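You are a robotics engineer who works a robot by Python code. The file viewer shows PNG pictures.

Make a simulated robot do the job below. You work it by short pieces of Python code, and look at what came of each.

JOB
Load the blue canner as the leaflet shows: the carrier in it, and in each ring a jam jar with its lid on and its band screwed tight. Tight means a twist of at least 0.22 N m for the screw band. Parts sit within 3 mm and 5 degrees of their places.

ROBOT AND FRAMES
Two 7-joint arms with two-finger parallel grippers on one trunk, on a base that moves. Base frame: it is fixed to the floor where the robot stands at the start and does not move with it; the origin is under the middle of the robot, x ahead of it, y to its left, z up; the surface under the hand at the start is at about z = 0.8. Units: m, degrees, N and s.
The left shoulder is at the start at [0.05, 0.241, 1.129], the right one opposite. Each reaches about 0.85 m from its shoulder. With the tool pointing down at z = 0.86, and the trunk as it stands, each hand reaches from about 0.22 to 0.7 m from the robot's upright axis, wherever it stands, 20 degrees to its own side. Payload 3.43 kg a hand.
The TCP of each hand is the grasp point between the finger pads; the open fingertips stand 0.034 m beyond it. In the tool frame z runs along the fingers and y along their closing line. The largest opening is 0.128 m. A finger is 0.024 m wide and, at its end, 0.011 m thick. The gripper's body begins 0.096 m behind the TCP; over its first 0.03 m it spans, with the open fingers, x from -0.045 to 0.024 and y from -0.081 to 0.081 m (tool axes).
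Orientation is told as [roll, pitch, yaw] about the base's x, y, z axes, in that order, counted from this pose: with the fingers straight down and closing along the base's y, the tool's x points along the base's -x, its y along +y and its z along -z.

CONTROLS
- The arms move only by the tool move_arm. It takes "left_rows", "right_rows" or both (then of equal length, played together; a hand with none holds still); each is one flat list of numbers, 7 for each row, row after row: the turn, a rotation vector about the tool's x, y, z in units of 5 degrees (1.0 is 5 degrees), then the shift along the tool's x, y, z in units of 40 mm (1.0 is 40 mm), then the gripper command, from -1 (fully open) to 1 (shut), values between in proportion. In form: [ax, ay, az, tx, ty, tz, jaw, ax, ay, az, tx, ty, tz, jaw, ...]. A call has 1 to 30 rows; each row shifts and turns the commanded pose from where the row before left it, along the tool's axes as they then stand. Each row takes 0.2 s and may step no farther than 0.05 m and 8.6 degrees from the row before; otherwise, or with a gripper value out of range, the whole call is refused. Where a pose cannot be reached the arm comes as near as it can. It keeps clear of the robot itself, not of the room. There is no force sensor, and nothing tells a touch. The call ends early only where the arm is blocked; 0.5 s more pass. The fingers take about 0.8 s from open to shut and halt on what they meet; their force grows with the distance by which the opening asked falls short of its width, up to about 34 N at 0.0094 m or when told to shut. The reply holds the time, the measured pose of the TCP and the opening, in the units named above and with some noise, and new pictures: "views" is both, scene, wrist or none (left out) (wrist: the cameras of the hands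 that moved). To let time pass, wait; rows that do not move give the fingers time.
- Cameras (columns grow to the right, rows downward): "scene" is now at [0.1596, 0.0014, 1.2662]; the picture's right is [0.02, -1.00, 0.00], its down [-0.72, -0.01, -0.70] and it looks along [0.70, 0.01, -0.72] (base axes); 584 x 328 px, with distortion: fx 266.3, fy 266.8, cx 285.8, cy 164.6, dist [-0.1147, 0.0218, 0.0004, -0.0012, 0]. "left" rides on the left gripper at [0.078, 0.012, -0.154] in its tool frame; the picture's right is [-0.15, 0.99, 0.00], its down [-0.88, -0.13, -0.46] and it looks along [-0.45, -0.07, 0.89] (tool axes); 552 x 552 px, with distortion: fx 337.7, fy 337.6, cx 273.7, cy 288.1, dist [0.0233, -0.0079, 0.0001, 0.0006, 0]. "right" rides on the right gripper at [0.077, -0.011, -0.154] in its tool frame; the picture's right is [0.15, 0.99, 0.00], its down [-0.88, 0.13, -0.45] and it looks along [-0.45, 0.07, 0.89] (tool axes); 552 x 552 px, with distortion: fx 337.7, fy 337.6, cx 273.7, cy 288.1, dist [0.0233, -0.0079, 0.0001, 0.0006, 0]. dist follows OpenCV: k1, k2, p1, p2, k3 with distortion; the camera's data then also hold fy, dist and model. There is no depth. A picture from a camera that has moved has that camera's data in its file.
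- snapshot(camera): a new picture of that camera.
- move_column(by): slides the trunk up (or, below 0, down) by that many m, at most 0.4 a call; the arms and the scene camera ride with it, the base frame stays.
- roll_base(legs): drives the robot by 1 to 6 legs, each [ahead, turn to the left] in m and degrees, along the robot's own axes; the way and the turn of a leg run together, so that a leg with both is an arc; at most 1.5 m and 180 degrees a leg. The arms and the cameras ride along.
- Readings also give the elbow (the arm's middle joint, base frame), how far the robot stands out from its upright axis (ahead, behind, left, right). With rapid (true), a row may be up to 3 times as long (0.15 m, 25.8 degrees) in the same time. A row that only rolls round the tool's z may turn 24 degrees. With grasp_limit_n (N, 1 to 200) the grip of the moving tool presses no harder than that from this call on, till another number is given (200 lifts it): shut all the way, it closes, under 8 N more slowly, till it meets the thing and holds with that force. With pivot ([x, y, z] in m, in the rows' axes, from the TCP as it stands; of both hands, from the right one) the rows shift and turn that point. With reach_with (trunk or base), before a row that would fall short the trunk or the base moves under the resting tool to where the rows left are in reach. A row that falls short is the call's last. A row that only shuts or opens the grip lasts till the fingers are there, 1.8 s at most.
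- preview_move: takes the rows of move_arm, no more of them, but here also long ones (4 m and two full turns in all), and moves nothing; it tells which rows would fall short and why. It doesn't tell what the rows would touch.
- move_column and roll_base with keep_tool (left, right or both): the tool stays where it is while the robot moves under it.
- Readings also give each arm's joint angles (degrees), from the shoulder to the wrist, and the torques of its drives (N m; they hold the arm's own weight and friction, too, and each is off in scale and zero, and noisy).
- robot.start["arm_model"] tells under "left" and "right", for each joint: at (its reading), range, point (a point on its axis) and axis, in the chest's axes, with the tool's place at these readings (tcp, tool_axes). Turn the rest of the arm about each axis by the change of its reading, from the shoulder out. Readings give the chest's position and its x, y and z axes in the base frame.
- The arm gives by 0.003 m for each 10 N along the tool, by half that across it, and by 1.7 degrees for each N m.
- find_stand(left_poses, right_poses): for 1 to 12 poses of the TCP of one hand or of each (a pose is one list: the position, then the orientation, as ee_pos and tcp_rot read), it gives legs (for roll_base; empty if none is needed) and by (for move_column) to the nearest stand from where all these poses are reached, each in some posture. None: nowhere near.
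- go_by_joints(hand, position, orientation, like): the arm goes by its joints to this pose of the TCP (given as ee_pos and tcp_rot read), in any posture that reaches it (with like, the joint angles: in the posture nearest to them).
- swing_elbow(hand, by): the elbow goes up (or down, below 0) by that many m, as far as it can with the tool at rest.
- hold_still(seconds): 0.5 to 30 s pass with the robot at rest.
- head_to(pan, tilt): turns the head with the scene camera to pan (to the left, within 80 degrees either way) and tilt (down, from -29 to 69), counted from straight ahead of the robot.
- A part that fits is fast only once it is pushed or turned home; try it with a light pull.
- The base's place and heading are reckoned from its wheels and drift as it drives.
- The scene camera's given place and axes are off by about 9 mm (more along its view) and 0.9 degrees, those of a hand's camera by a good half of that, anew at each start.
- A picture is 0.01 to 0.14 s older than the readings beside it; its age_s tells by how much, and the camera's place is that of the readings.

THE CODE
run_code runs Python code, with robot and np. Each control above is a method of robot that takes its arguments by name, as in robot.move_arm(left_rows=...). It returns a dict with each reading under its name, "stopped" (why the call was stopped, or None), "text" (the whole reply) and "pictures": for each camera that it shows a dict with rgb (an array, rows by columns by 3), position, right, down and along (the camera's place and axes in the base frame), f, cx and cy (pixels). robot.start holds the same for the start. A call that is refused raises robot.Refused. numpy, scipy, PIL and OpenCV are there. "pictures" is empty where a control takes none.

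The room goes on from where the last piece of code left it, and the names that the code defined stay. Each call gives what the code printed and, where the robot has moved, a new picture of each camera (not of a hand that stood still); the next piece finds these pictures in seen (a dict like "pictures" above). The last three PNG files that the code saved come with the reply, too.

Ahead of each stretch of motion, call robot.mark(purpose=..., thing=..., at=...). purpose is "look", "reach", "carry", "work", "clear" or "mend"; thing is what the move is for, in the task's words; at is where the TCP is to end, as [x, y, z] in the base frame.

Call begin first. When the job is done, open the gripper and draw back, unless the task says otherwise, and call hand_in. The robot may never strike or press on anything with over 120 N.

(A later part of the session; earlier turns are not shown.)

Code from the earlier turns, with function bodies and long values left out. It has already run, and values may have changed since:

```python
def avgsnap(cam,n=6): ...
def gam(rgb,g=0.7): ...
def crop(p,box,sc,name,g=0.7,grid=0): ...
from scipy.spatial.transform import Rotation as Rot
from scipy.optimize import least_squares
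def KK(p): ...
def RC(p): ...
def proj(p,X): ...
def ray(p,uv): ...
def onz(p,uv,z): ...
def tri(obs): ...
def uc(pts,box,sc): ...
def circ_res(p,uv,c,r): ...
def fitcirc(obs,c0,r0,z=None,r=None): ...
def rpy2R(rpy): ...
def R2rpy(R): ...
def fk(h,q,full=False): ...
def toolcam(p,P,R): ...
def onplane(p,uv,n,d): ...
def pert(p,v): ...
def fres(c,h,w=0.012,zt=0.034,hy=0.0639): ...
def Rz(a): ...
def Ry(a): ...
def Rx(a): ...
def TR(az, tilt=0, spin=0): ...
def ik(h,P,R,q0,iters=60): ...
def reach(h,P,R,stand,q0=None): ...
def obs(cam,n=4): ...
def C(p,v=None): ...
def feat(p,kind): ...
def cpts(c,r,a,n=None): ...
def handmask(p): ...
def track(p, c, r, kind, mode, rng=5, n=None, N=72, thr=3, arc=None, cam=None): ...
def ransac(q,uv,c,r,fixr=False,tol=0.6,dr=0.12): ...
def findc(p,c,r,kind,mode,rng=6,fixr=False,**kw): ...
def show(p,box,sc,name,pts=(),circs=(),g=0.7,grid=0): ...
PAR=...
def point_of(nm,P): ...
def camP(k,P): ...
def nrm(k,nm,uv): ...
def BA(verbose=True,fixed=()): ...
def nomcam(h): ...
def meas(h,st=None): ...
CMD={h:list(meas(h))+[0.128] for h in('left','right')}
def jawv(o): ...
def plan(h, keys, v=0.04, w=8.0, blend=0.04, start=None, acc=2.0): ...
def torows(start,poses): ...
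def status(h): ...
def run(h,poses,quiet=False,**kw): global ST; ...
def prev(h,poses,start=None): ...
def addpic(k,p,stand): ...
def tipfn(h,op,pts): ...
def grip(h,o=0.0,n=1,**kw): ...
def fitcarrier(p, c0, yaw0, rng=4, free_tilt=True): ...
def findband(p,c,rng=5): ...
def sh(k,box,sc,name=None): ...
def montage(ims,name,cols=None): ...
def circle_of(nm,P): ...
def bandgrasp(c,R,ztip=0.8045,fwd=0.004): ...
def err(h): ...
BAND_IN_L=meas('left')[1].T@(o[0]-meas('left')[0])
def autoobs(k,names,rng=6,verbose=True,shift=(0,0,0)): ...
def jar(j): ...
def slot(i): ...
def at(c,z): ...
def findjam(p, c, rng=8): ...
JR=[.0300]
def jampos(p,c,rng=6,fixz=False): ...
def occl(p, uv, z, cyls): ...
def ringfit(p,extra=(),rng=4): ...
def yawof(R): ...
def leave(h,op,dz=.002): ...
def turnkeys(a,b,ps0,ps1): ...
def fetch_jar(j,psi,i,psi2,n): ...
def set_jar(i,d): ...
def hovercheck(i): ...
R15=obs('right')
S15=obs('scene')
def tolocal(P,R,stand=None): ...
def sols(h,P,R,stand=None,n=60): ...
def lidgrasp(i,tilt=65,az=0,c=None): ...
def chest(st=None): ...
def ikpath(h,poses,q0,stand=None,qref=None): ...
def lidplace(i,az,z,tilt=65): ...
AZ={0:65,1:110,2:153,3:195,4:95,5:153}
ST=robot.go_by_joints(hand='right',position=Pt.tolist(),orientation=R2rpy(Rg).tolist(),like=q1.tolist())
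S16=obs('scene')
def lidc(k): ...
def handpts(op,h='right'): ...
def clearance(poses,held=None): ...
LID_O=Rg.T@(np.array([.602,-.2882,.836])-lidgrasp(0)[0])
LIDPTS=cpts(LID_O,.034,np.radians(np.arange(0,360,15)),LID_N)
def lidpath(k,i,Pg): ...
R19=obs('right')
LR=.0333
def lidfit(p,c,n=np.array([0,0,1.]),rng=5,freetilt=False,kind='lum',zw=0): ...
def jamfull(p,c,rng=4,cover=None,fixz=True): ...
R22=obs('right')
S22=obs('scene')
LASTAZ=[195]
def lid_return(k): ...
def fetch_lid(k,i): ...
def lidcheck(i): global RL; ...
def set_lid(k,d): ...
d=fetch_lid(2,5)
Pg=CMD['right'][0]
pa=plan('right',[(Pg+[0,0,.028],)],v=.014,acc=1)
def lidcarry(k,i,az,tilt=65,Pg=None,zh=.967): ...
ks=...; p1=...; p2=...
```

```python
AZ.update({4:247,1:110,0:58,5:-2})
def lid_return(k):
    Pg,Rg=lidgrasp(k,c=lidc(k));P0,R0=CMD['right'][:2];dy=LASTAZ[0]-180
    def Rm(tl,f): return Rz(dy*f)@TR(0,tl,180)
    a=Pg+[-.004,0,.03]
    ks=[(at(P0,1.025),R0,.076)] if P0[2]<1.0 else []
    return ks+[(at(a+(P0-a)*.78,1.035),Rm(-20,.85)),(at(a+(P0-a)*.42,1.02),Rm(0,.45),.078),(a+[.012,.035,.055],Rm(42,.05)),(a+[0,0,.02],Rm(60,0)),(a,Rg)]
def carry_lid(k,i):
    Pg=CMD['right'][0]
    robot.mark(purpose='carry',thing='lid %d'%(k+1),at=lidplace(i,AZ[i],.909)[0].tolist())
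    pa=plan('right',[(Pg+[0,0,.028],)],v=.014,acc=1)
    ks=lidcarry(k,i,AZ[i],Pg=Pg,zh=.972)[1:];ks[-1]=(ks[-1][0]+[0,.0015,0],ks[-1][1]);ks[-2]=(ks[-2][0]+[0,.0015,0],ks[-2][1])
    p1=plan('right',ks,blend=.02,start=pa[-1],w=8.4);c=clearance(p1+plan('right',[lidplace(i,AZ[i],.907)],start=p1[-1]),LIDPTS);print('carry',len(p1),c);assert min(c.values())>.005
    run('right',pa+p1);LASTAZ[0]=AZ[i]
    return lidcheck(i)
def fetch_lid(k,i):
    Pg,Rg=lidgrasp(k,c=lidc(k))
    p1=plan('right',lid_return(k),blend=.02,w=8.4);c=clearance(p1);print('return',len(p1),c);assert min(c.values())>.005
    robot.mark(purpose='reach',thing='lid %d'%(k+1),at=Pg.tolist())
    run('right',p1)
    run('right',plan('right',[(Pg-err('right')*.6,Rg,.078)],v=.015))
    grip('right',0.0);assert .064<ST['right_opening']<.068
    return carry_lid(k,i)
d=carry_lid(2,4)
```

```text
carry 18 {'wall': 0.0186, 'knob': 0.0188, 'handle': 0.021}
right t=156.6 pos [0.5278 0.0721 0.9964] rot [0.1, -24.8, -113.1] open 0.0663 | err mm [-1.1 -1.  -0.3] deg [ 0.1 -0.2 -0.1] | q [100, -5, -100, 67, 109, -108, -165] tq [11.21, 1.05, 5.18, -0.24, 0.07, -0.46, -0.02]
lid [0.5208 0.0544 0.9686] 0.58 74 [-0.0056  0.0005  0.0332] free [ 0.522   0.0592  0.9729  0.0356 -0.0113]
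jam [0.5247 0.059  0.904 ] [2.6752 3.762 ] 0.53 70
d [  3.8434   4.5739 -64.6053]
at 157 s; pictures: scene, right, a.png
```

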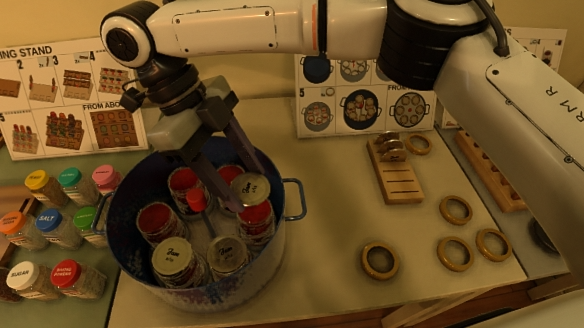

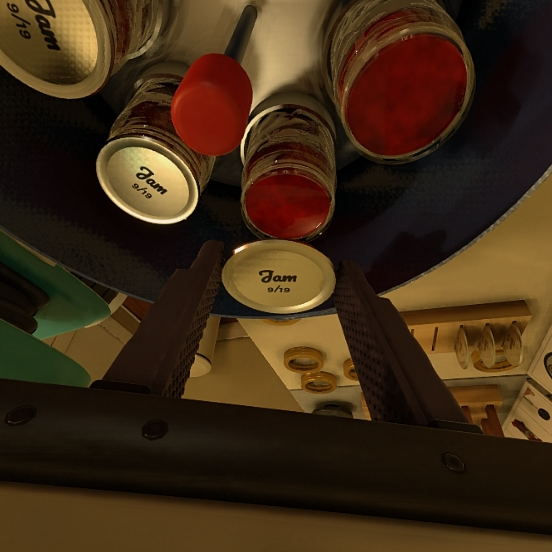

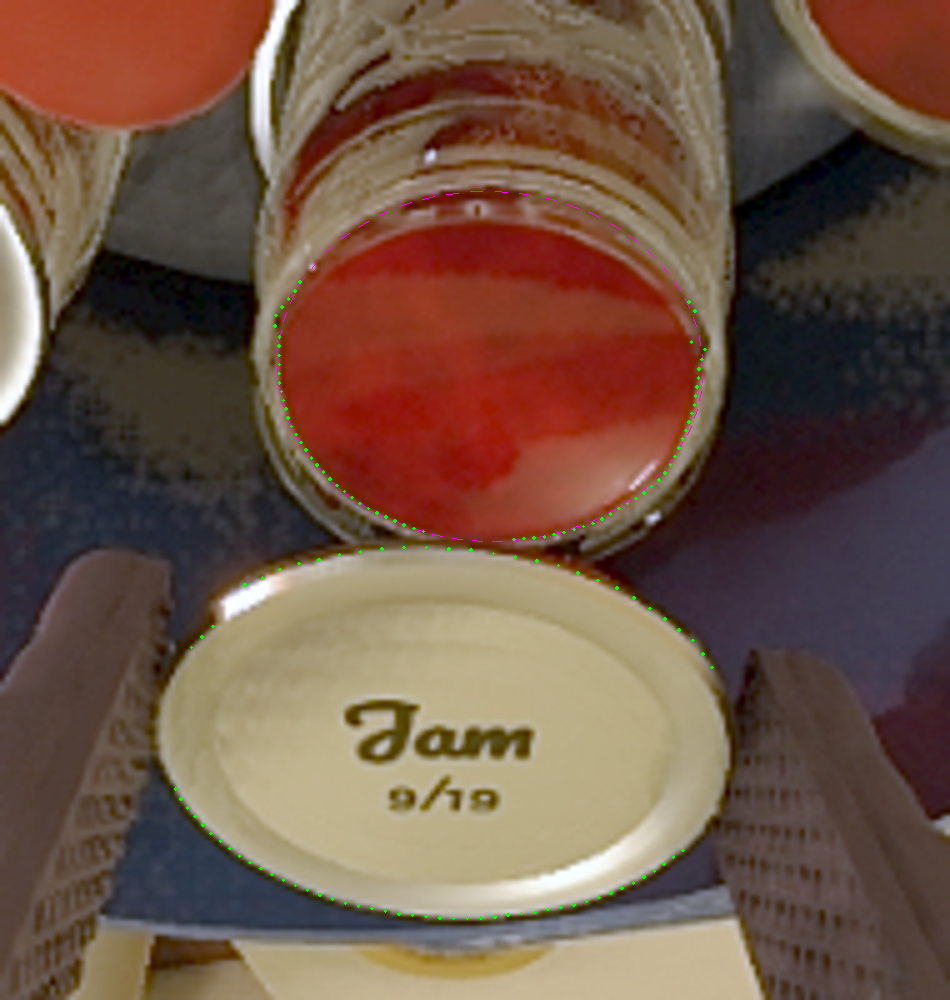

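```python
def lidfit(p,c,n=np.array([0,0,1.]),rng=5,freetilt=True,kind='lum',fixz=True):
    q=C(p);v=np.r_[c,0,0];d=c[:2]-q['position'][:2];a0=np.degrees(np.arctan2(d[1],d[0]))
    def nn(v): return Rot.from_rotvec([v[3],v[4],0]).as_matrix()@n
    idx=[0,1]+([] if fixz else [2])+([3,4] if freetilt else [])
    for g in(rng,2.5):
        far=track(p,v[:3]+[0,0,.001],LR,kind,'in',g,thr=4,arc=(a0-95,a0+95),N=60)
        near=track(p,v[:3]-[0,0,.001],LR,kind,'in',g,thr=3,arc=(a0+100,a0+260),N=40)
        def f(y):
            x=v.copy();x[idx]=y;out=[]
            for uv,s_ in((far,.001),(near,-.001)):
                if len(uv): cc=x[:3]+s_*nn(x);X=onplane(q,uv,nn(x),nn(x)@cc);out.append((np.linalg.norm(X-cc,axis=1)-LR)/np.linalg.norm(X-q['position'],axis=1)*q['f'])
            return np.r_[np.concatenate(out),x[3:5]*10]
        o=least_squares(f,v[idx],loss='cauchy',f_scale=.5,x_scale=1e-3);v[idx]=o.x
    return v,np.r_[far,near],np.median(abs(o.fun)).round(2)
def lidcheck(i,p=None):
    global RL
    p=RL=p or obs('right');P,R=meas('right');cl=P+R@LID_O
    v,uvl,e=lidfit(p,cl);print('lid',v[:3],np.degrees(v[3:]),e,len(uvl),R.T@(v[:3]-P))
    c,uv,e=jamfull(p,at(slot(i),.904)+[0,.002,0],cover=v[:3]);print('jam',c,(c-slot(i))[:2]*1000,e,len(uv))
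    d=c-v[:3];print('d',d*1000)
    show(p,(190,130,380,330),4,'a.png',[uv,uvl],[(c,.03)],g=.55)
    return d
d=lidcheck(4,RL)
for i in(2,3): print(lidfit(RL,at(slot(i),.909)+[-.002,.002,0],freetilt=False)[::2])
```

```text
lid [0.5217 0.0577 0.9716] [ 1.6244 -0.2804] 0.2 75 [-0.0038 -0.      0.0291]
jam [0.5247 0.059  0.904 ] [2.6683 3.7331] 0.54 66
d [  2.9972   1.2687 -67.5979]
(array([0.4345, 0.1905, 0.909 , 0.    , 0.    ]), np.float64(0.11))
(array([0.4395, 0.1   , 0.909 , 0.    , 0.    ]), np.float64(0.23))
at 157 s; pictures: a.png
```

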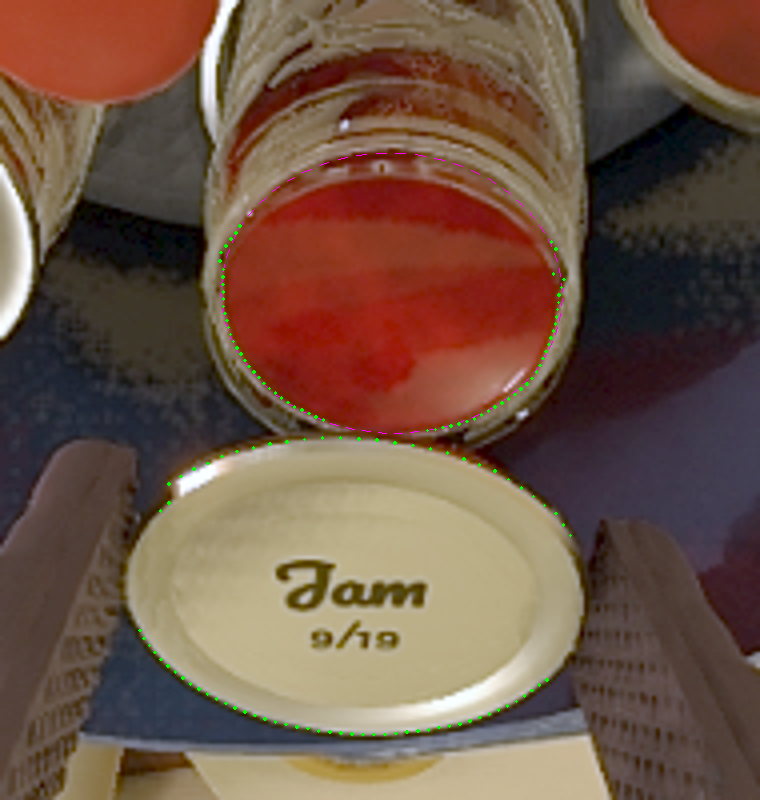

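```python
set_lid(2,d*[.9,.9,1])
d=fetch_lid(3,1)
```

```text
right t=158.5 pos [0.5309 0.0735 0.9352] rot [0.2, -24.7, -113.1] open 0.0663 | err mm [-0.7 -0.7  1.6] deg [ 0.2 -0.3 -0. ] | q [94, -6, -104, 66, 105, -103, -166] tq [10.75, -0.91, 4.54, -0.41, -0.02, -0.21, -0.11]
return 20 {'wall': 0.0186, 'knob': 0.0204, 'handle': 0.0314}
right t=163.9 pos [ 0.669  -0.2841  0.883 ] rot [-0.3, 65.0, 179.7] open 0.0772 | err mm [-1.7 -0.6 -1.2] deg [ 0.1 -0.  -0. ] | q [69, 77, -113, 123, -20, -58, -66] tq [6.74, 3.05, 4.85, 2.66, -0.69, -0.42, -0.13]
right t=165.0 pos [ 0.6743 -0.283   0.8555] rot [-0.2, 65.3, 180.0] open 0.0772 | err mm [-1.4  0.1  0.5] deg [ 0.1 -0.3  0.2] | q [68, 72, -117, 118, -24, -59, -61] tq [6.79, 3.13, 4.88, 2.35, -0.7, -0.74, -0.07]
right t=166.2 pos [ 0.6744 -0.283   0.8554] rot [-0.2, 65.2, 180.0] open 0.0661 | err mm [-1.3  0.1  0.4] deg [ 0.1 -0.2  0.2] | q [68, 72, -116, 118, -24, -59, -61] tq [6.93, 2.87, 4.9, 2.44, -0.76, -0.64, -0.05]
carry 20 {'wall': 0.0184, 'knob': 0.0231, 'handle': 0.0216}
right t=171.2 pos [0.5163 0.226  0.9965] rot [-0.1, -25.1, 109.9] open 0.0661 | err mm [-1.   0.3 -0.2] deg [ 0.1 -0.1 -0.1] | q [93, 2, -90, 79, 104, -68, -25] tq [11.77, 0.0, 6.29, 0.37, 0.22, 0.52, -0.08]
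lid [0.512  0.245  0.9718] [-0.7619  0.4005] 0.28 70 [-0.007  -0.0024  0.0306]
jam [0.5119 0.2421 0.904 ] [0.5935 1.1983] 0.42 79
d [ -0.1397  -2.8746 -67.7907]
at 171 s; pictures: scene, right, b.png, a.png
```

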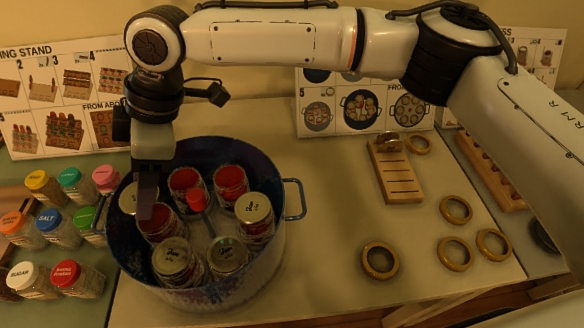

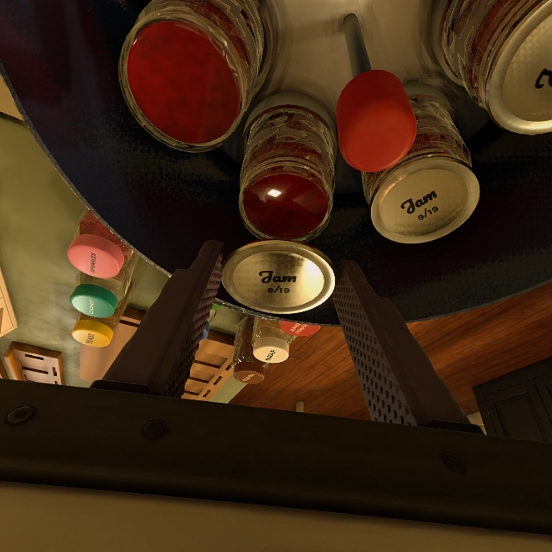

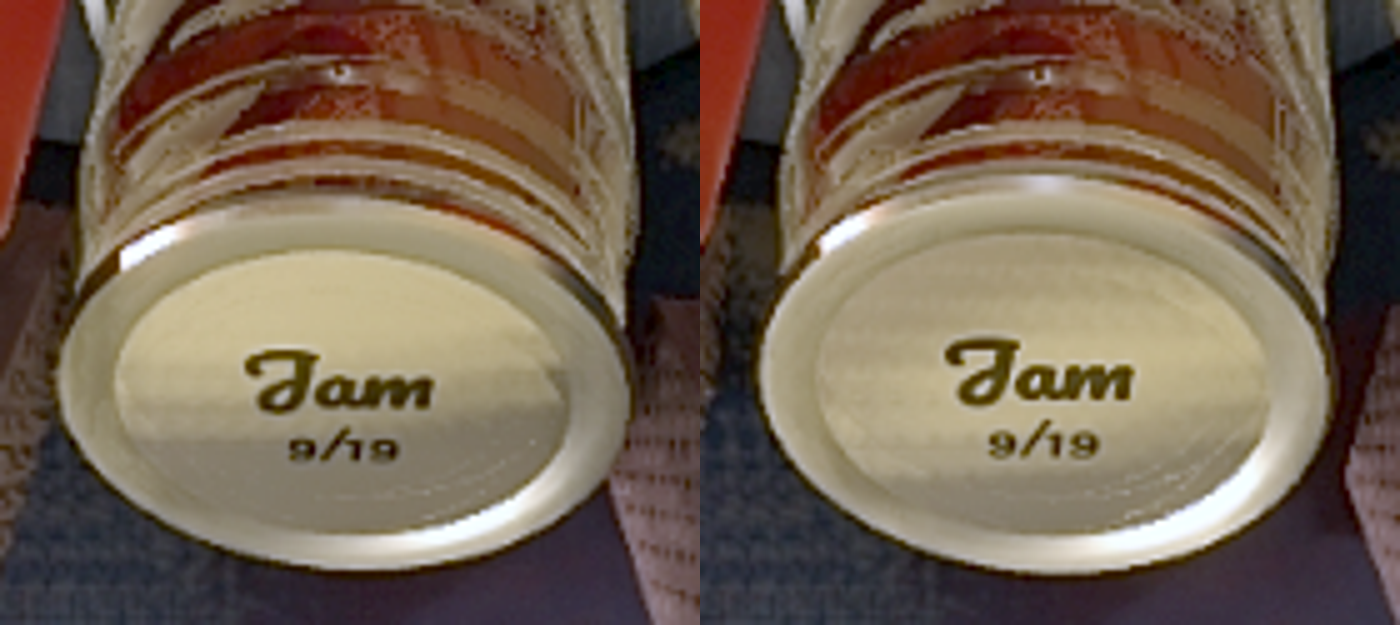

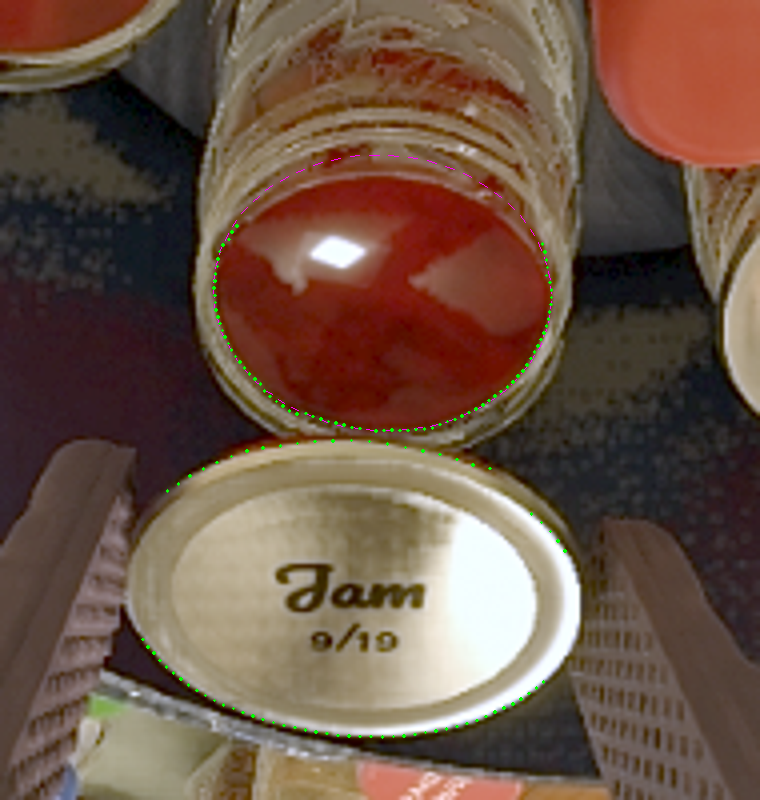

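```python
set_lid(3,d*[.9,.9,1])
d=fetch_lid(4,0)
```

```text
right t=173.3 pos [0.5157 0.2228 0.936 ] rot [-0.1, -25.1, 110.0] open 0.0661 | err mm [-1.5 -0.4  2.6] deg [ 0.1 -0.1 -0. ] | q [87, 3, -94, 79, 98, -63, -26] tq [10.61, -0.73, 5.94, 0.91, 0.09, 0.62, -0.12]
return 21 {'wall': 0.0244, 'knob': 0.0256, 'handle': 0.0352}
right t=179.0 pos [ 0.7015 -0.2853  0.8844] rot [0.0, 65.2, -179.9] open 0.0769 | err mm [-1.3 -2.   0.2] deg [ 0.  -0.2  0.1] | q [70, 74, -111, 118, -16, -55, -68] tq [6.88, 2.27, 5.29, 2.39, -0.72, -0.63, -0.07]
right t=180.2 pos [ 0.7067 -0.2832  0.8556] rot [0.2, 65.0, -179.7] open 0.0769 | err mm [-0.8 -1.1  1.4] deg [-0.1 -0.   0.1] | q [67, 70, -111, 113, -20, -55, -64] tq [7.35, 2.9, 5.04, 1.92, -0.69, -0.57, -0.07]
right t=181.4 pos [ 0.7067 -0.2832  0.8554] rot [0.2, 65.0, -179.7] open 0.0661 | err mm [-0.8 -1.1  1.2] deg [-0.1 -0.   0.1] | q [67, 70, -111, 113, -20, -55, -64] tq [7.57, 3.34, 5.19, 2.29, -0.75, -0.61, -0.07]
carry 23 {'wall': 0.018, 'knob': 0.02, 'handle': 0.0397}
right t=187.0 pos [0.5823 0.1862 0.9985] rot [-0.3, -25.2, 58.3] open 0.0661 | err mm [-2.7  0.6  1.8] deg [ 0.  -0.3  0.2] | q [95, 8, -92, 90, 80, -68, 36] tq [11.02, -0.78, 6.38, -0.12, -0.21, 0.6, -0.1]
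lid [0.5944 0.2005 0.9738] [-1.1153 -0.3144] 0.24 73 [-0.0063 -0.0026  0.0302]
jam [0.5972 0.2017 0.904 ] [2.8035 2.5591] 0.76 64
d [  2.7834   1.1574 -69.8221]
at 187 s; pictures: scene, right, b.png, a.png
```

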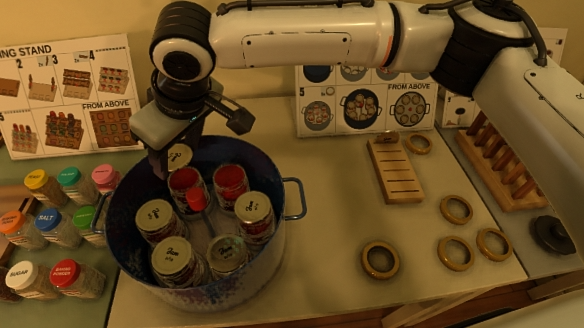

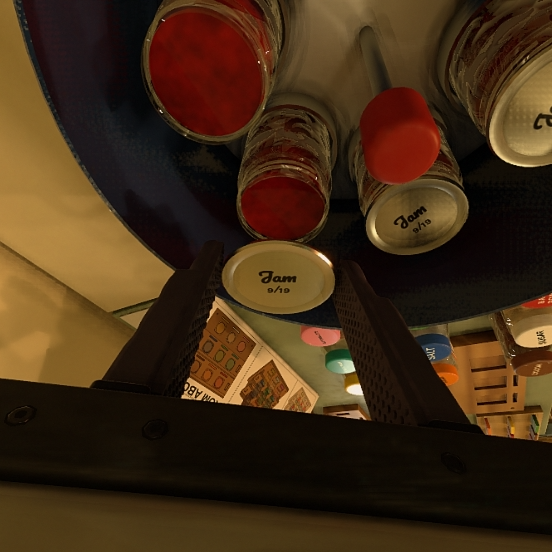

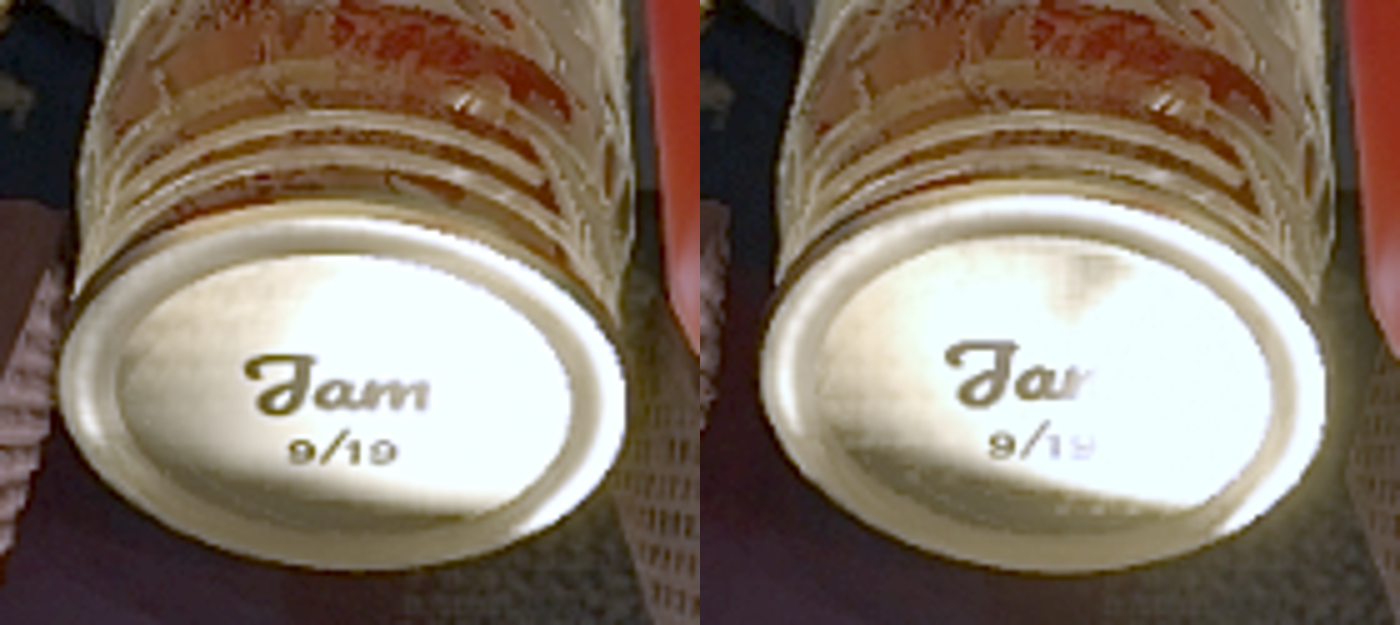

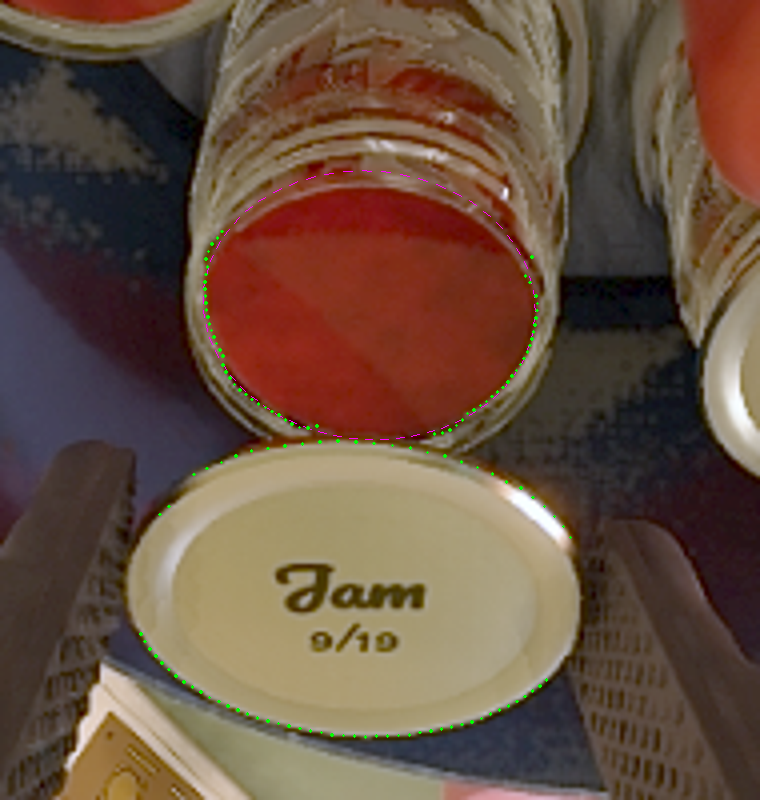

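```python
set_lid(4,d*[.9,.9,1])
d=fetch_lid(5,5)
```

```text
right t=189.0 pos [0.5862 0.1877 0.9338] rot [-0.3, -25.3, 58.4] open 0.0661 | err mm [-1.3  1.1  2.4] deg [ 0.1 -0.4  0.3] | q [89, 8, -96, 89, 74, -64, 37] tq [10.67, -1.11, 5.59, 0.71, -0.2, 0.51, -0.07]
return 24 {'wall': 0.0148, 'knob': 0.0269, 'handle': 0.0418}
right t=195.2 pos [ 0.7333 -0.2842  0.8857] rot [-0.5, 65.0, 179.7] open 0.0773 | err mm [-1.5 -1.1  1.5] deg [ 0.2 -0.   0.2] | q [69, 70, -107, 112, -13, -51, -70] tq [7.93, 3.2, 5.45, 2.41, -0.74, -0.58, -0.1]
right t=196.6 pos [ 0.7387 -0.282   0.8546] rot [-0.4, 64.9, 179.8] open 0.0773 | err mm [-1.   0.4  1.2] deg [0.2 0.1 0.2] | q [66, 67, -107, 106, -18, -51, -65] tq [8.5, 4.14, 5.31, 2.27, -0.6, -0.41, -0.12]
right t=197.7 pos [ 0.7387 -0.2822  0.8547] rot [-0.4, 64.9, 179.9] open 0.0664 | err mm [-1.   0.2  1.3] deg [0.2 0.1 0.3] | q [66, 67, -107, 106, -18, -51, -65] tq [8.08, 3.54, 5.39, 1.92, -0.7, -0.55, -0.07]
carry 28 {'wall': 0.018, 'knob': 0.0207, 'handle': 0.045}
right t=204.7 pos [0.5794 0.1083 0.9978] rot [0.1, -25.3, -1.7] open 0.0664 | err mm [-2.6 -0.1  1.1] deg [ 0.1 -0.3  0.3] | q [95, 6, -91, 97, 70, -94, 102] tq [10.83, -1.04, 5.91, 0.02, -0.4, -0.09, -0.09]
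lid [0.5969 0.1074 0.9732] [0.0138 0.0248] 0.2 72 [-0.0053 -0.0004  0.0298]
jam [0.5993 0.1094 0.904 ] [-0.3945  3.0493] 0.49 60
d [  2.3872   1.9135 -69.1529]
at 205 s; pictures: scene, right, b.png, a.png
```

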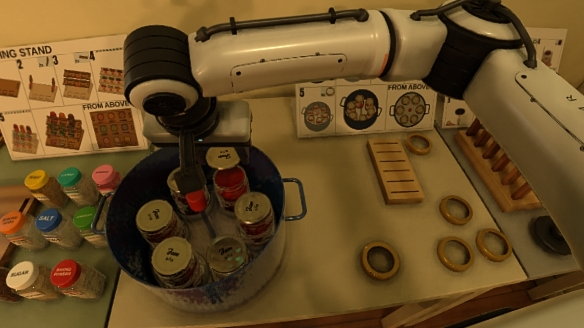

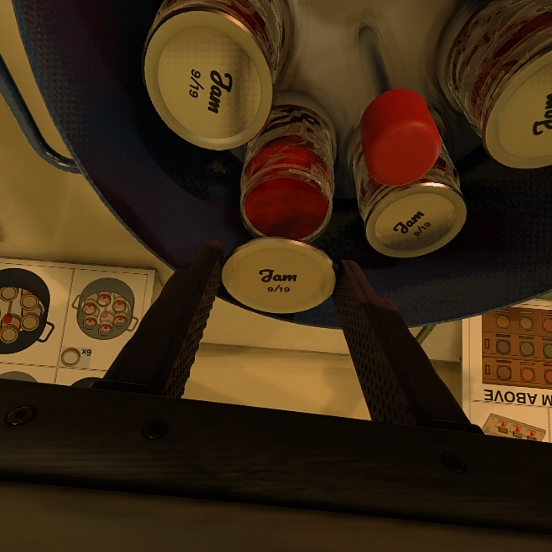

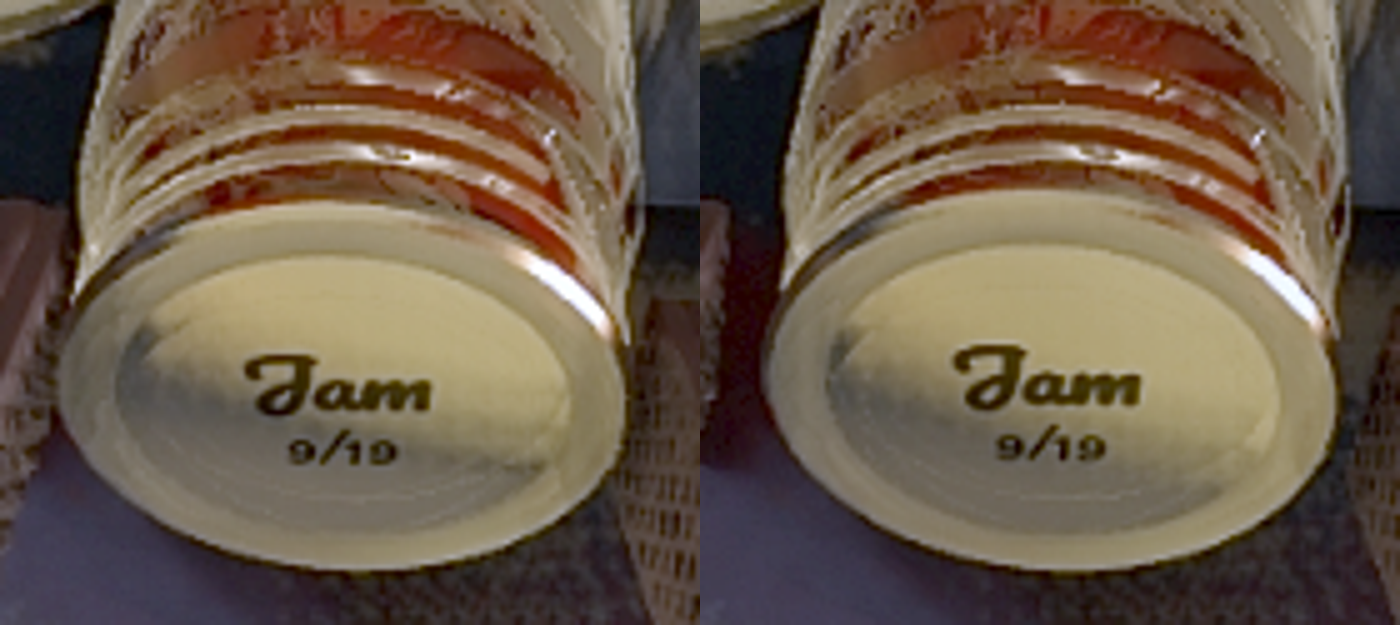

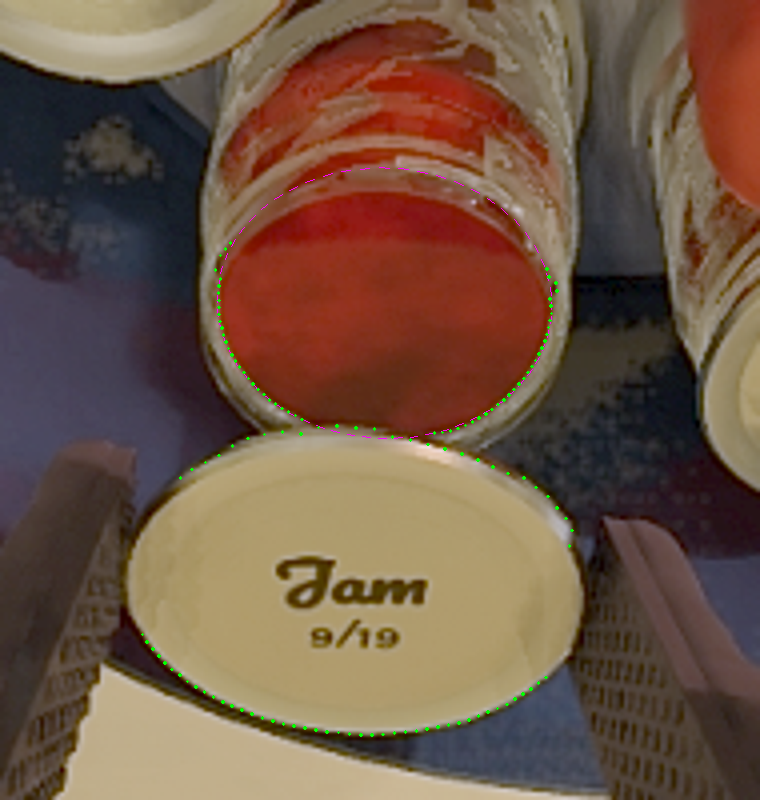

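```python
set_lid(5,d*[.9,.9,1])
P0,R0=CMD['right'][:2]
p1=plan('right',[(at(P0,1.025),R0,.076),([.545,.06,1.07],TR(45,8),.085),([.52,.03,1.075],TR(85),.09)],blend=.02,w=8.4);print(clearance(p1));prev('right',p1)
run('right',p1)
R23=obs('right');S23=obs('scene')
LIDP={}
for i in range(6):
    try:
        v,uv,e=lidfit(R23,at(slot(i),.909)+[0,.002,0],freetilt=False);vs,uvs,es=lidfit(S23,at(slot(i),.909)+[0,.002,0],freetilt=False,rng=3)
        LIDP[i]=v[:3];print(i,(v[:3]-slot(i))[:2]*1000,e,len(uv),'scene',(vs[:3]-slot(i))[:2]*1000,es)
    except Exception as ex: print(i,ex)
show(R23,(140,160,440,420),5,'a.png',[],[(c,.0333) for c in LIDP.values()],g=.55)
```

```text
right t=206.7 pos [0.5818 0.1102 0.9353] rot [0.3, -25.5, -1.7] open 0.0664 | err mm [-2.3  0.1  3.2] deg [ 0.3 -0.5  0.4] | q [89, 5, -96, 96, 63, -89, 104] tq [9.98, -1.17, 5.46, 0.85, -0.33, 0.11, -0.05]
{'wall': 0.0185, 'knob': 0.0264, 'handle': 0.0554}
16 rows: every row is in reach
right t=211.7 pos [0.5185 0.0294 1.0769] rot [-0.2, 0.0, 84.9] open 0.0923 | err mm [-1.5 -0.6  1.9] deg [-0.  -0.2 -0.1] | q [101, 20, -81, 101, 103, -101, 8] tq [10.38, -0.14, 5.63, -0.42, 0.04, -0.07, -0.12]
0 [1.7862 2.8654] 0.17 98 scene [2.1549 2.7114] 0.21
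1 [0.3382 1.0623] 0.1 80 scene [1.6077 0.0525] 0.15
2 [1.2966 1.4887] 0.21 86 scene [2.5197 0.8771] 0.26
3 [-0.3234  2.7241] 0.18 57 scene [0.4921 2.1682] 0.44
4 [3.1515 5.4312] 0.35 91 scene [3.8073 4.7574] 0.26
5 [0.4646 4.619 ] 0.25 49 scene [1.4978 4.5932] 0.17
at 212 s; pictures: scene, right, b.png, a.png
```

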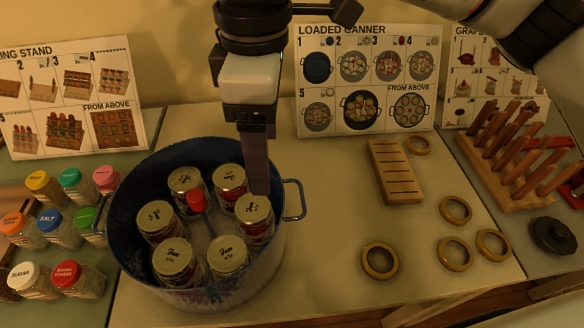

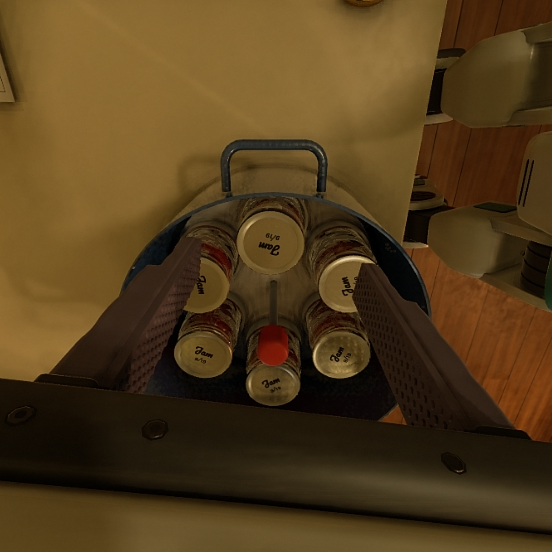

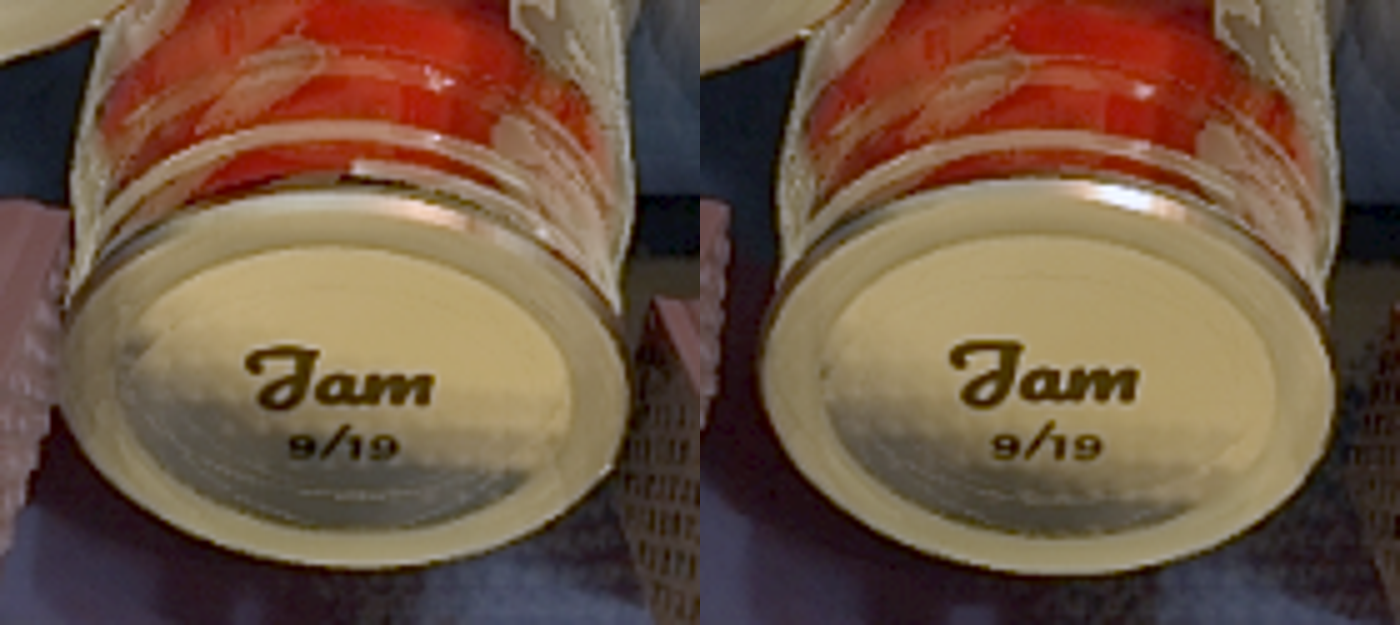

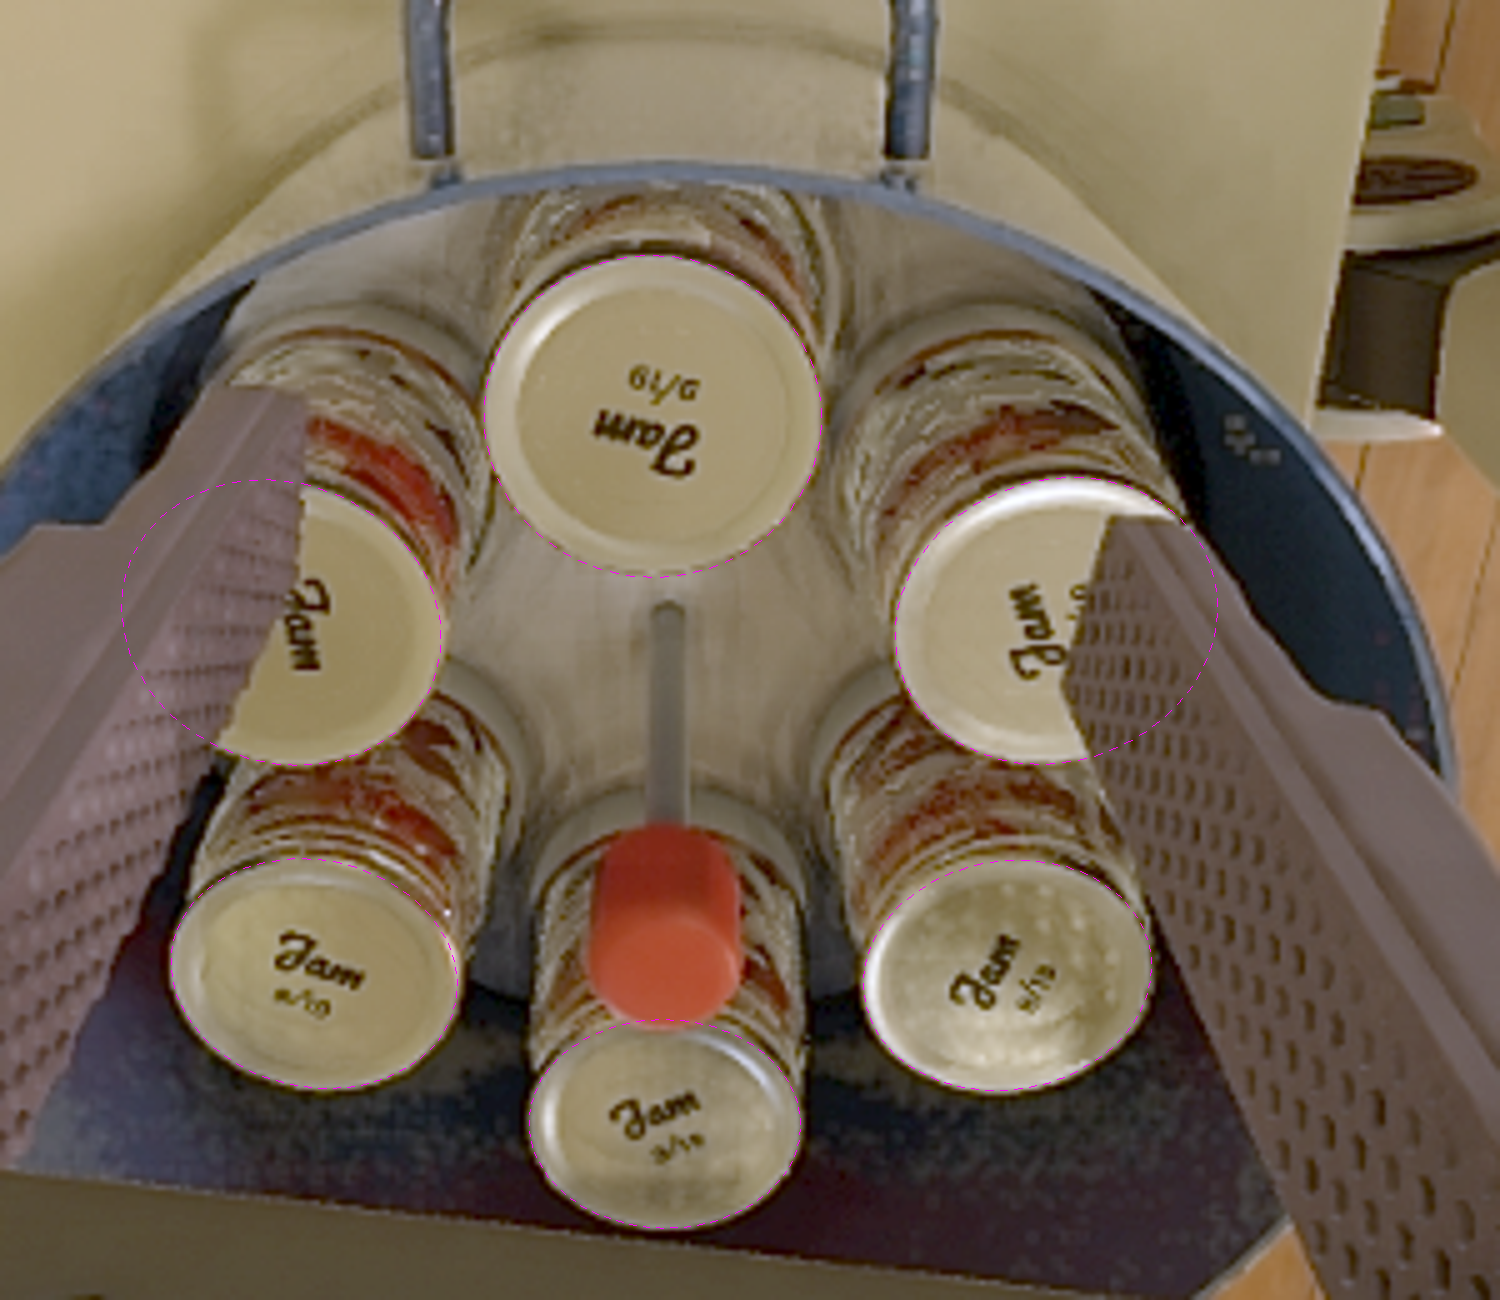

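```python
PP={'R15':(R15,'jjjjjj'),'S15':(S15,'-jjjjj'),'S16':(S16,'jjjjjj'),'R19':(R19,'--jjj-'),'R22':(R22,'--jlj-'),'S22':(S22,'--jlj-'),'RL':(RL,'l---lj'),'R23':(R23,'llllll'),'S23':(S23,'llllll')}
MO=[]
def farjam(p,c):
    c,uv,e=jamfull(p,c);q=C(p);res=abs(circ_res(q,uv,c,JR[0]));return c,uv[res<1.0]
for k,(p,m) in PP.items():
    off=np.array([0,0,0]) if k in('R15','S15') else np.array([0,.002,0]);q=C(p)
    for i,t in enumerate(m):
        try:
            if t=='j':
                c,uv=farjam(p,at(slot(i),.904)+off)
                if len(uv)>=35: MO.append((k,'j%d'%i,uv))
            if t=='l':
                v,uv,e=lidfit(p,at(slot(i),.909)+off,freetilt=False,rng=4)
                uv=uv[abs(circ_res(q,uv,v[:3],LR))<1.2]
                if len(uv)>=35: MO.append((k,'l%d'%i,uv))
        except Exception as ex: print(k,i,ex)
    o=findc(p,circle_of('rimi',PAR)[0]+off,.1466,'lum','out',rng=4,N=200,thr=4)
    if o and len(o[2])>40 and abs(o[1]-.1466)<.0015: MO.append((k,'rim',o[2]))
print([(k,n,len(uv)) for k,n,uv in MO])
names=list(PP)
def unpack(x): return x[:12].reshape(6,2),x[12:24].reshape(6,2),x[24],x[25],x[26:29],x[29],x[30],x[31:].reshape(-1,6)
def f(x):
    J,L,zj,zl,rim,rj,rl,D=unpack(x);out=[];qs={k:C(C(PP[k][0]),D[n]) for n,k in enumerate(names)}
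    for k,n,uv in MO:
        q=qs[k]
        if n=='rim': r=circ_res(q,uv,rim,.1466)
        elif n[0]=='j': r=circ_res(q,uv,np.r_[J[int(n[1])],zj],rj)
        else:
            c=L[int(n[1])];X=onz(q,uv,zl);dv=c-q['position'][:2];far=((X[:,:2]-c)@dv>0)
            r=np.where(far,circ_res(q,uv,np.r_[c,zl+.001],rl),circ_res(q,uv,np.r_[c,zl-.001],rl))
        out.append(r/.4*np.sqrt(10/len(uv)))
    for n,k in enumerate(names): out.append(np.r_[D[n,:3]/(.003 if k in('R15','S15') else .001),D[n,3:]/.003])
    return np.concatenate(out)
s6=np.array([slot(i)[:2] for i in range(6)])+[0,.002]
x0=np.r_[s6.ravel(),s6.ravel(),.904,.909,PAR['rimx'],PAR['rimy']+.002,.9605,.03,LR,np.zeros(6*len(names))]
o=least_squares(f,x0,x_scale=1e-3,loss='soft_l1',max_nfev=15);J,L,zj,zl,rim,rj,rl,D=unpack(o.x)
print('zj',zj,'zl',zl,'rim',rim,rj,rl);print('jar-slot',((J-s6)*1000).round(1).tolist());print('lid-jar',((L-J)*1000).round(1).tolist())
print('jar radius from rim centre',np.linalg.norm(J-rim[:2],axis=1), J.mean(0)-rim[:2])
```

```text
R15 1 OpenCV(4.12.0) /io/opencv/modules/calib3d/src/undistort.dispatch.cpp:347: error: (-215:Assertion failed) CV_IS_MAT(_src) && CV_IS_MAT(_dst) && (_src->rows == 1 || _src->cols == 1) && (_dst->rows == 1 || _dst->cols == 1) && _src->cols + _src->rows - 1 == _dst->rows + _dst->cols - 1 && (CV_MAT_TYPE(_src->type) == CV_32FC2 || CV_MAT_TYPE(_src->type) == CV_64FC2) && (CV_MAT_TYPE(_dst->type) == CV_32FC2 || CV_MAT_TYPE(_dst->type) == CV_64FC2) in function 'cvUndistortPointsInternal'

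[('R15', 'j0', 73), ('R15', 'j2', 57), ('R15', 'j3', 74), ('R15', 'j4', 37), ('R15', 'j5', 77), ('R15', 'rim', 105), ('S15', 'j1', 80), ('S15', 'j2', 80), ('S15', 'j3', 80), ('S15', 'j4', 80), ('S15', 'j5', 78), ('S15', 'rim', 110), ('S16', 'j0', 79), ('S16', 'j1', 77), ('S16', 'j2', 80), ('S16', 'j3', 80), ('S16', 'j4', 80), ('S16', 'j5', 80), ('S16', 'rim', 159), ('R19', 'j2', 57), ('R19', 'j3', 42), ('R19', 'j4', 76), ('R19', 'rim', 58), ('R22', 'j2', 63), ('R22', 'l3', 93), ('R22', 'j4', 74), ('R22', 'rim', 67), ('S22', 'j2', 80), ('S22', 'l3', 85), ('S22', 'j4', 64), ('S22', 'rim', 119), ('RL', 'l0', 55), ('RL', 'l4', 76), ('RL', 'j5', 62), ('R23', 'l0', 94), ('R23', 'l1', 73), ('R23', 'l2', 75), ('R23', 'l3', 57), ('R23', 'l4', 82), ('R23', 'l5', 46), ('R23', 'rim', 50), ('S23', 'l0', 85), ('S23', 'l1', 90), ('S23', 'l2', 93), ('S23', 'l3', 94), ('S23', 'l4', 78), ('S23', 'l5', 90), ('S23', 'rim', 146)]
zj 0.9045399633230261 zl 0.9120203446653106 rim [0.5146 0.1497 0.9603] 0.02978769827558791 0.03270765270645719
jar-slot [[0.6, 0.8], [-2.2, -2.4], [-2.3, -2.1], [-1.6, -0.7], [0.7, -0.9], [-0.0, 1.1]]
lid-jar [[-1.5, -2.2], [1.1, -1.5], [3.0, -0.7], [0.8, 0.0], [0.9, 3.0], [-2.2, 0.3]]
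jar radius from rim centre [0.0959 0.091  0.0925 0.0928 0.0937 0.0942] [ 0.0012 -0.0003]
at 212 s; pictures: none, as the robot has not moved
```

```python
JP={i:np.r_[J[i],zl] for i in range(6)};LP={i:np.r_[L[i],zl] for i in range(6)}
PAR['rimx'],PAR['rimy']=rim[:2]
print(status('left'))
CMD['left'][:2]=meas('left');Rl0=CMD['left'][1];azl=np.degrees(np.arctan2(Rl0[1,2],Rl0[0,2]));print(azl)
def bandpose(c,R,o): return np.array(c)-R@o,R
for az in(70,65,60,33,5,0,-5):
    P,R=bandpose(at(JP[0],.917),TR(az,28,180),BAND_IN_L);print(az,clearance([[P,R,.074]]),clearance([[P,R,.080]]))
for ps in(75,72,68,33,-2,-6,-9):
    print('vertical',ps,clearance([[at(JP[0],.937),TR(ps,0,180),.074]]),clearance([[at(JP[0],.937),TR(ps,0,180),.080]]))
Ph,Rh=bandpose(at(LP[0],.945),TR(63,28,180),BAND_IN_L)
pl=plan('left',[(at(Ph,1.06)+[-.02,.05,0],Rh),(at(Ph,1.03),),(Ph,)],v=.03,blend=.02);print(clearance(pl));prev('left',pl)
def bandc(j): return np.array([PAR['bx'+j],PAR['by'+j],.816])+[.001,.0035,0]
pr=plan('right',[([.47,-.12,1.05],TR(115),.09),(at(bandc('1'),.90),TR(130),.09)],v=.035,blend=.03);print(clearance(pr));prev('right',pr);print(len(pl),len(pr))
```

```text
left t=211.7 pos [0.4659 0.4694 1.0809] rot [0.1, 28.1, -115.4] open 0.0729 | err mm [0. 0. 0.] deg [ 0.   0.1 -0.1] | q [132, 69, -118, 122, -100, 99, 101] tq [8.4, -4.86, 4.74, -2.33, -0.57, 0.01, -0.05]
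64.38769188667916
70 {'wall': 0.0057, 'knob': 0.0206, 'handle': 0.1122} {'wall': 0.0035, 'knob': 0.0204, 'handle': 0.1122}
65 {'wall': 0.0076, 'knob': 0.0247, 'handle': 0.1076} {'wall': 0.0054, 'knob': 0.025, 'handle': 0.1076}
60 {'wall': 0.0096, 'knob': 0.0288, 'handle': 0.1017} {'wall': 0.0076, 'knob': 0.0285, 'handle': 0.1017}
33 {'wall': 0.0242, 'knob': 0.0368, 'handle': 0.0952} {'wall': 0.023, 'knob': 0.0368, 'handle': 0.0952}
5 {'wall': 0.0089, 'knob': 0.0283, 'handle': 0.1225} {'wall': 0.0068, 'knob': 0.0279, 'handle': 0.1225}
0 {'wall': 0.0068, 'knob': 0.0237, 'handle': 0.1298} {'wall': 0.0046, 'knob': 0.0239, 'handle': 0.1298}
-5 {'wall': 0.005, 'knob': 0.0199, 'handle': 0.1378} {'wall': 0.0027, 'knob': 0.0196, 'handle': 0.1378}
vertical 75 {'wall': 0.0019, 'knob': 0.0453, 'handle': 0.1726} {'wall': 0.0, 'knob': 0.0448, 'handle': 0.1726}
vertical 72 {'wall': 0.003, 'knob': 0.0479, 'handle': 0.1707} {'wall': 0.0006, 'knob': 0.0477, 'handle': 0.1707}
vertical 68 {'wall': 0.0047, 'knob': 0.0516, 'handle': 0.1677} {'wall': 0.0024, 'knob': 0.0516, 'handle': 0.1677}
vertical 33 {'wall': 0.0255, 'knob': 0.0734, 'handle': 0.1358} {'wall': 0.0242, 'knob': 0.0734, 'handle': 0.1358}
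vertical -2 {'wall': 0.0047, 'knob': 0.0515, 'handle': 0.1431} {'wall': 0.0023, 'knob': 0.0515, 'handle': 0.1431}
vertical -6 {'wall': 0.003, 'knob': 0.0479, 'handle': 0.1434} {'wall': 0.0006, 'knob': 0.0476, 'handle': 0.1434}
vertical -9 {'wall': 0.0018, 'knob': 0.0452, 'handle': 0.1436} {'wall': 0.0, 'knob': 0.0447, 'handle': 0.1436}
{'wall': 0.0132, 'knob': 0.0371, 'handle': 0.1195}
15 rows: left hand would fall short: row 12, 13, 14, 15 (row 12: the arm would meet the other arm; short by 0.012 m and 0.0 degrees; the last pose is in reach with the trunk moved by -0.2 m; with reach_with the robot looks for a place from which the rows are in reach)
{'wall': 0.0715, 'knob': 0.1266, 'handle': 0.0658}
12 rows: every row is in reach
15 12
at 212 s; pictures: scene
```

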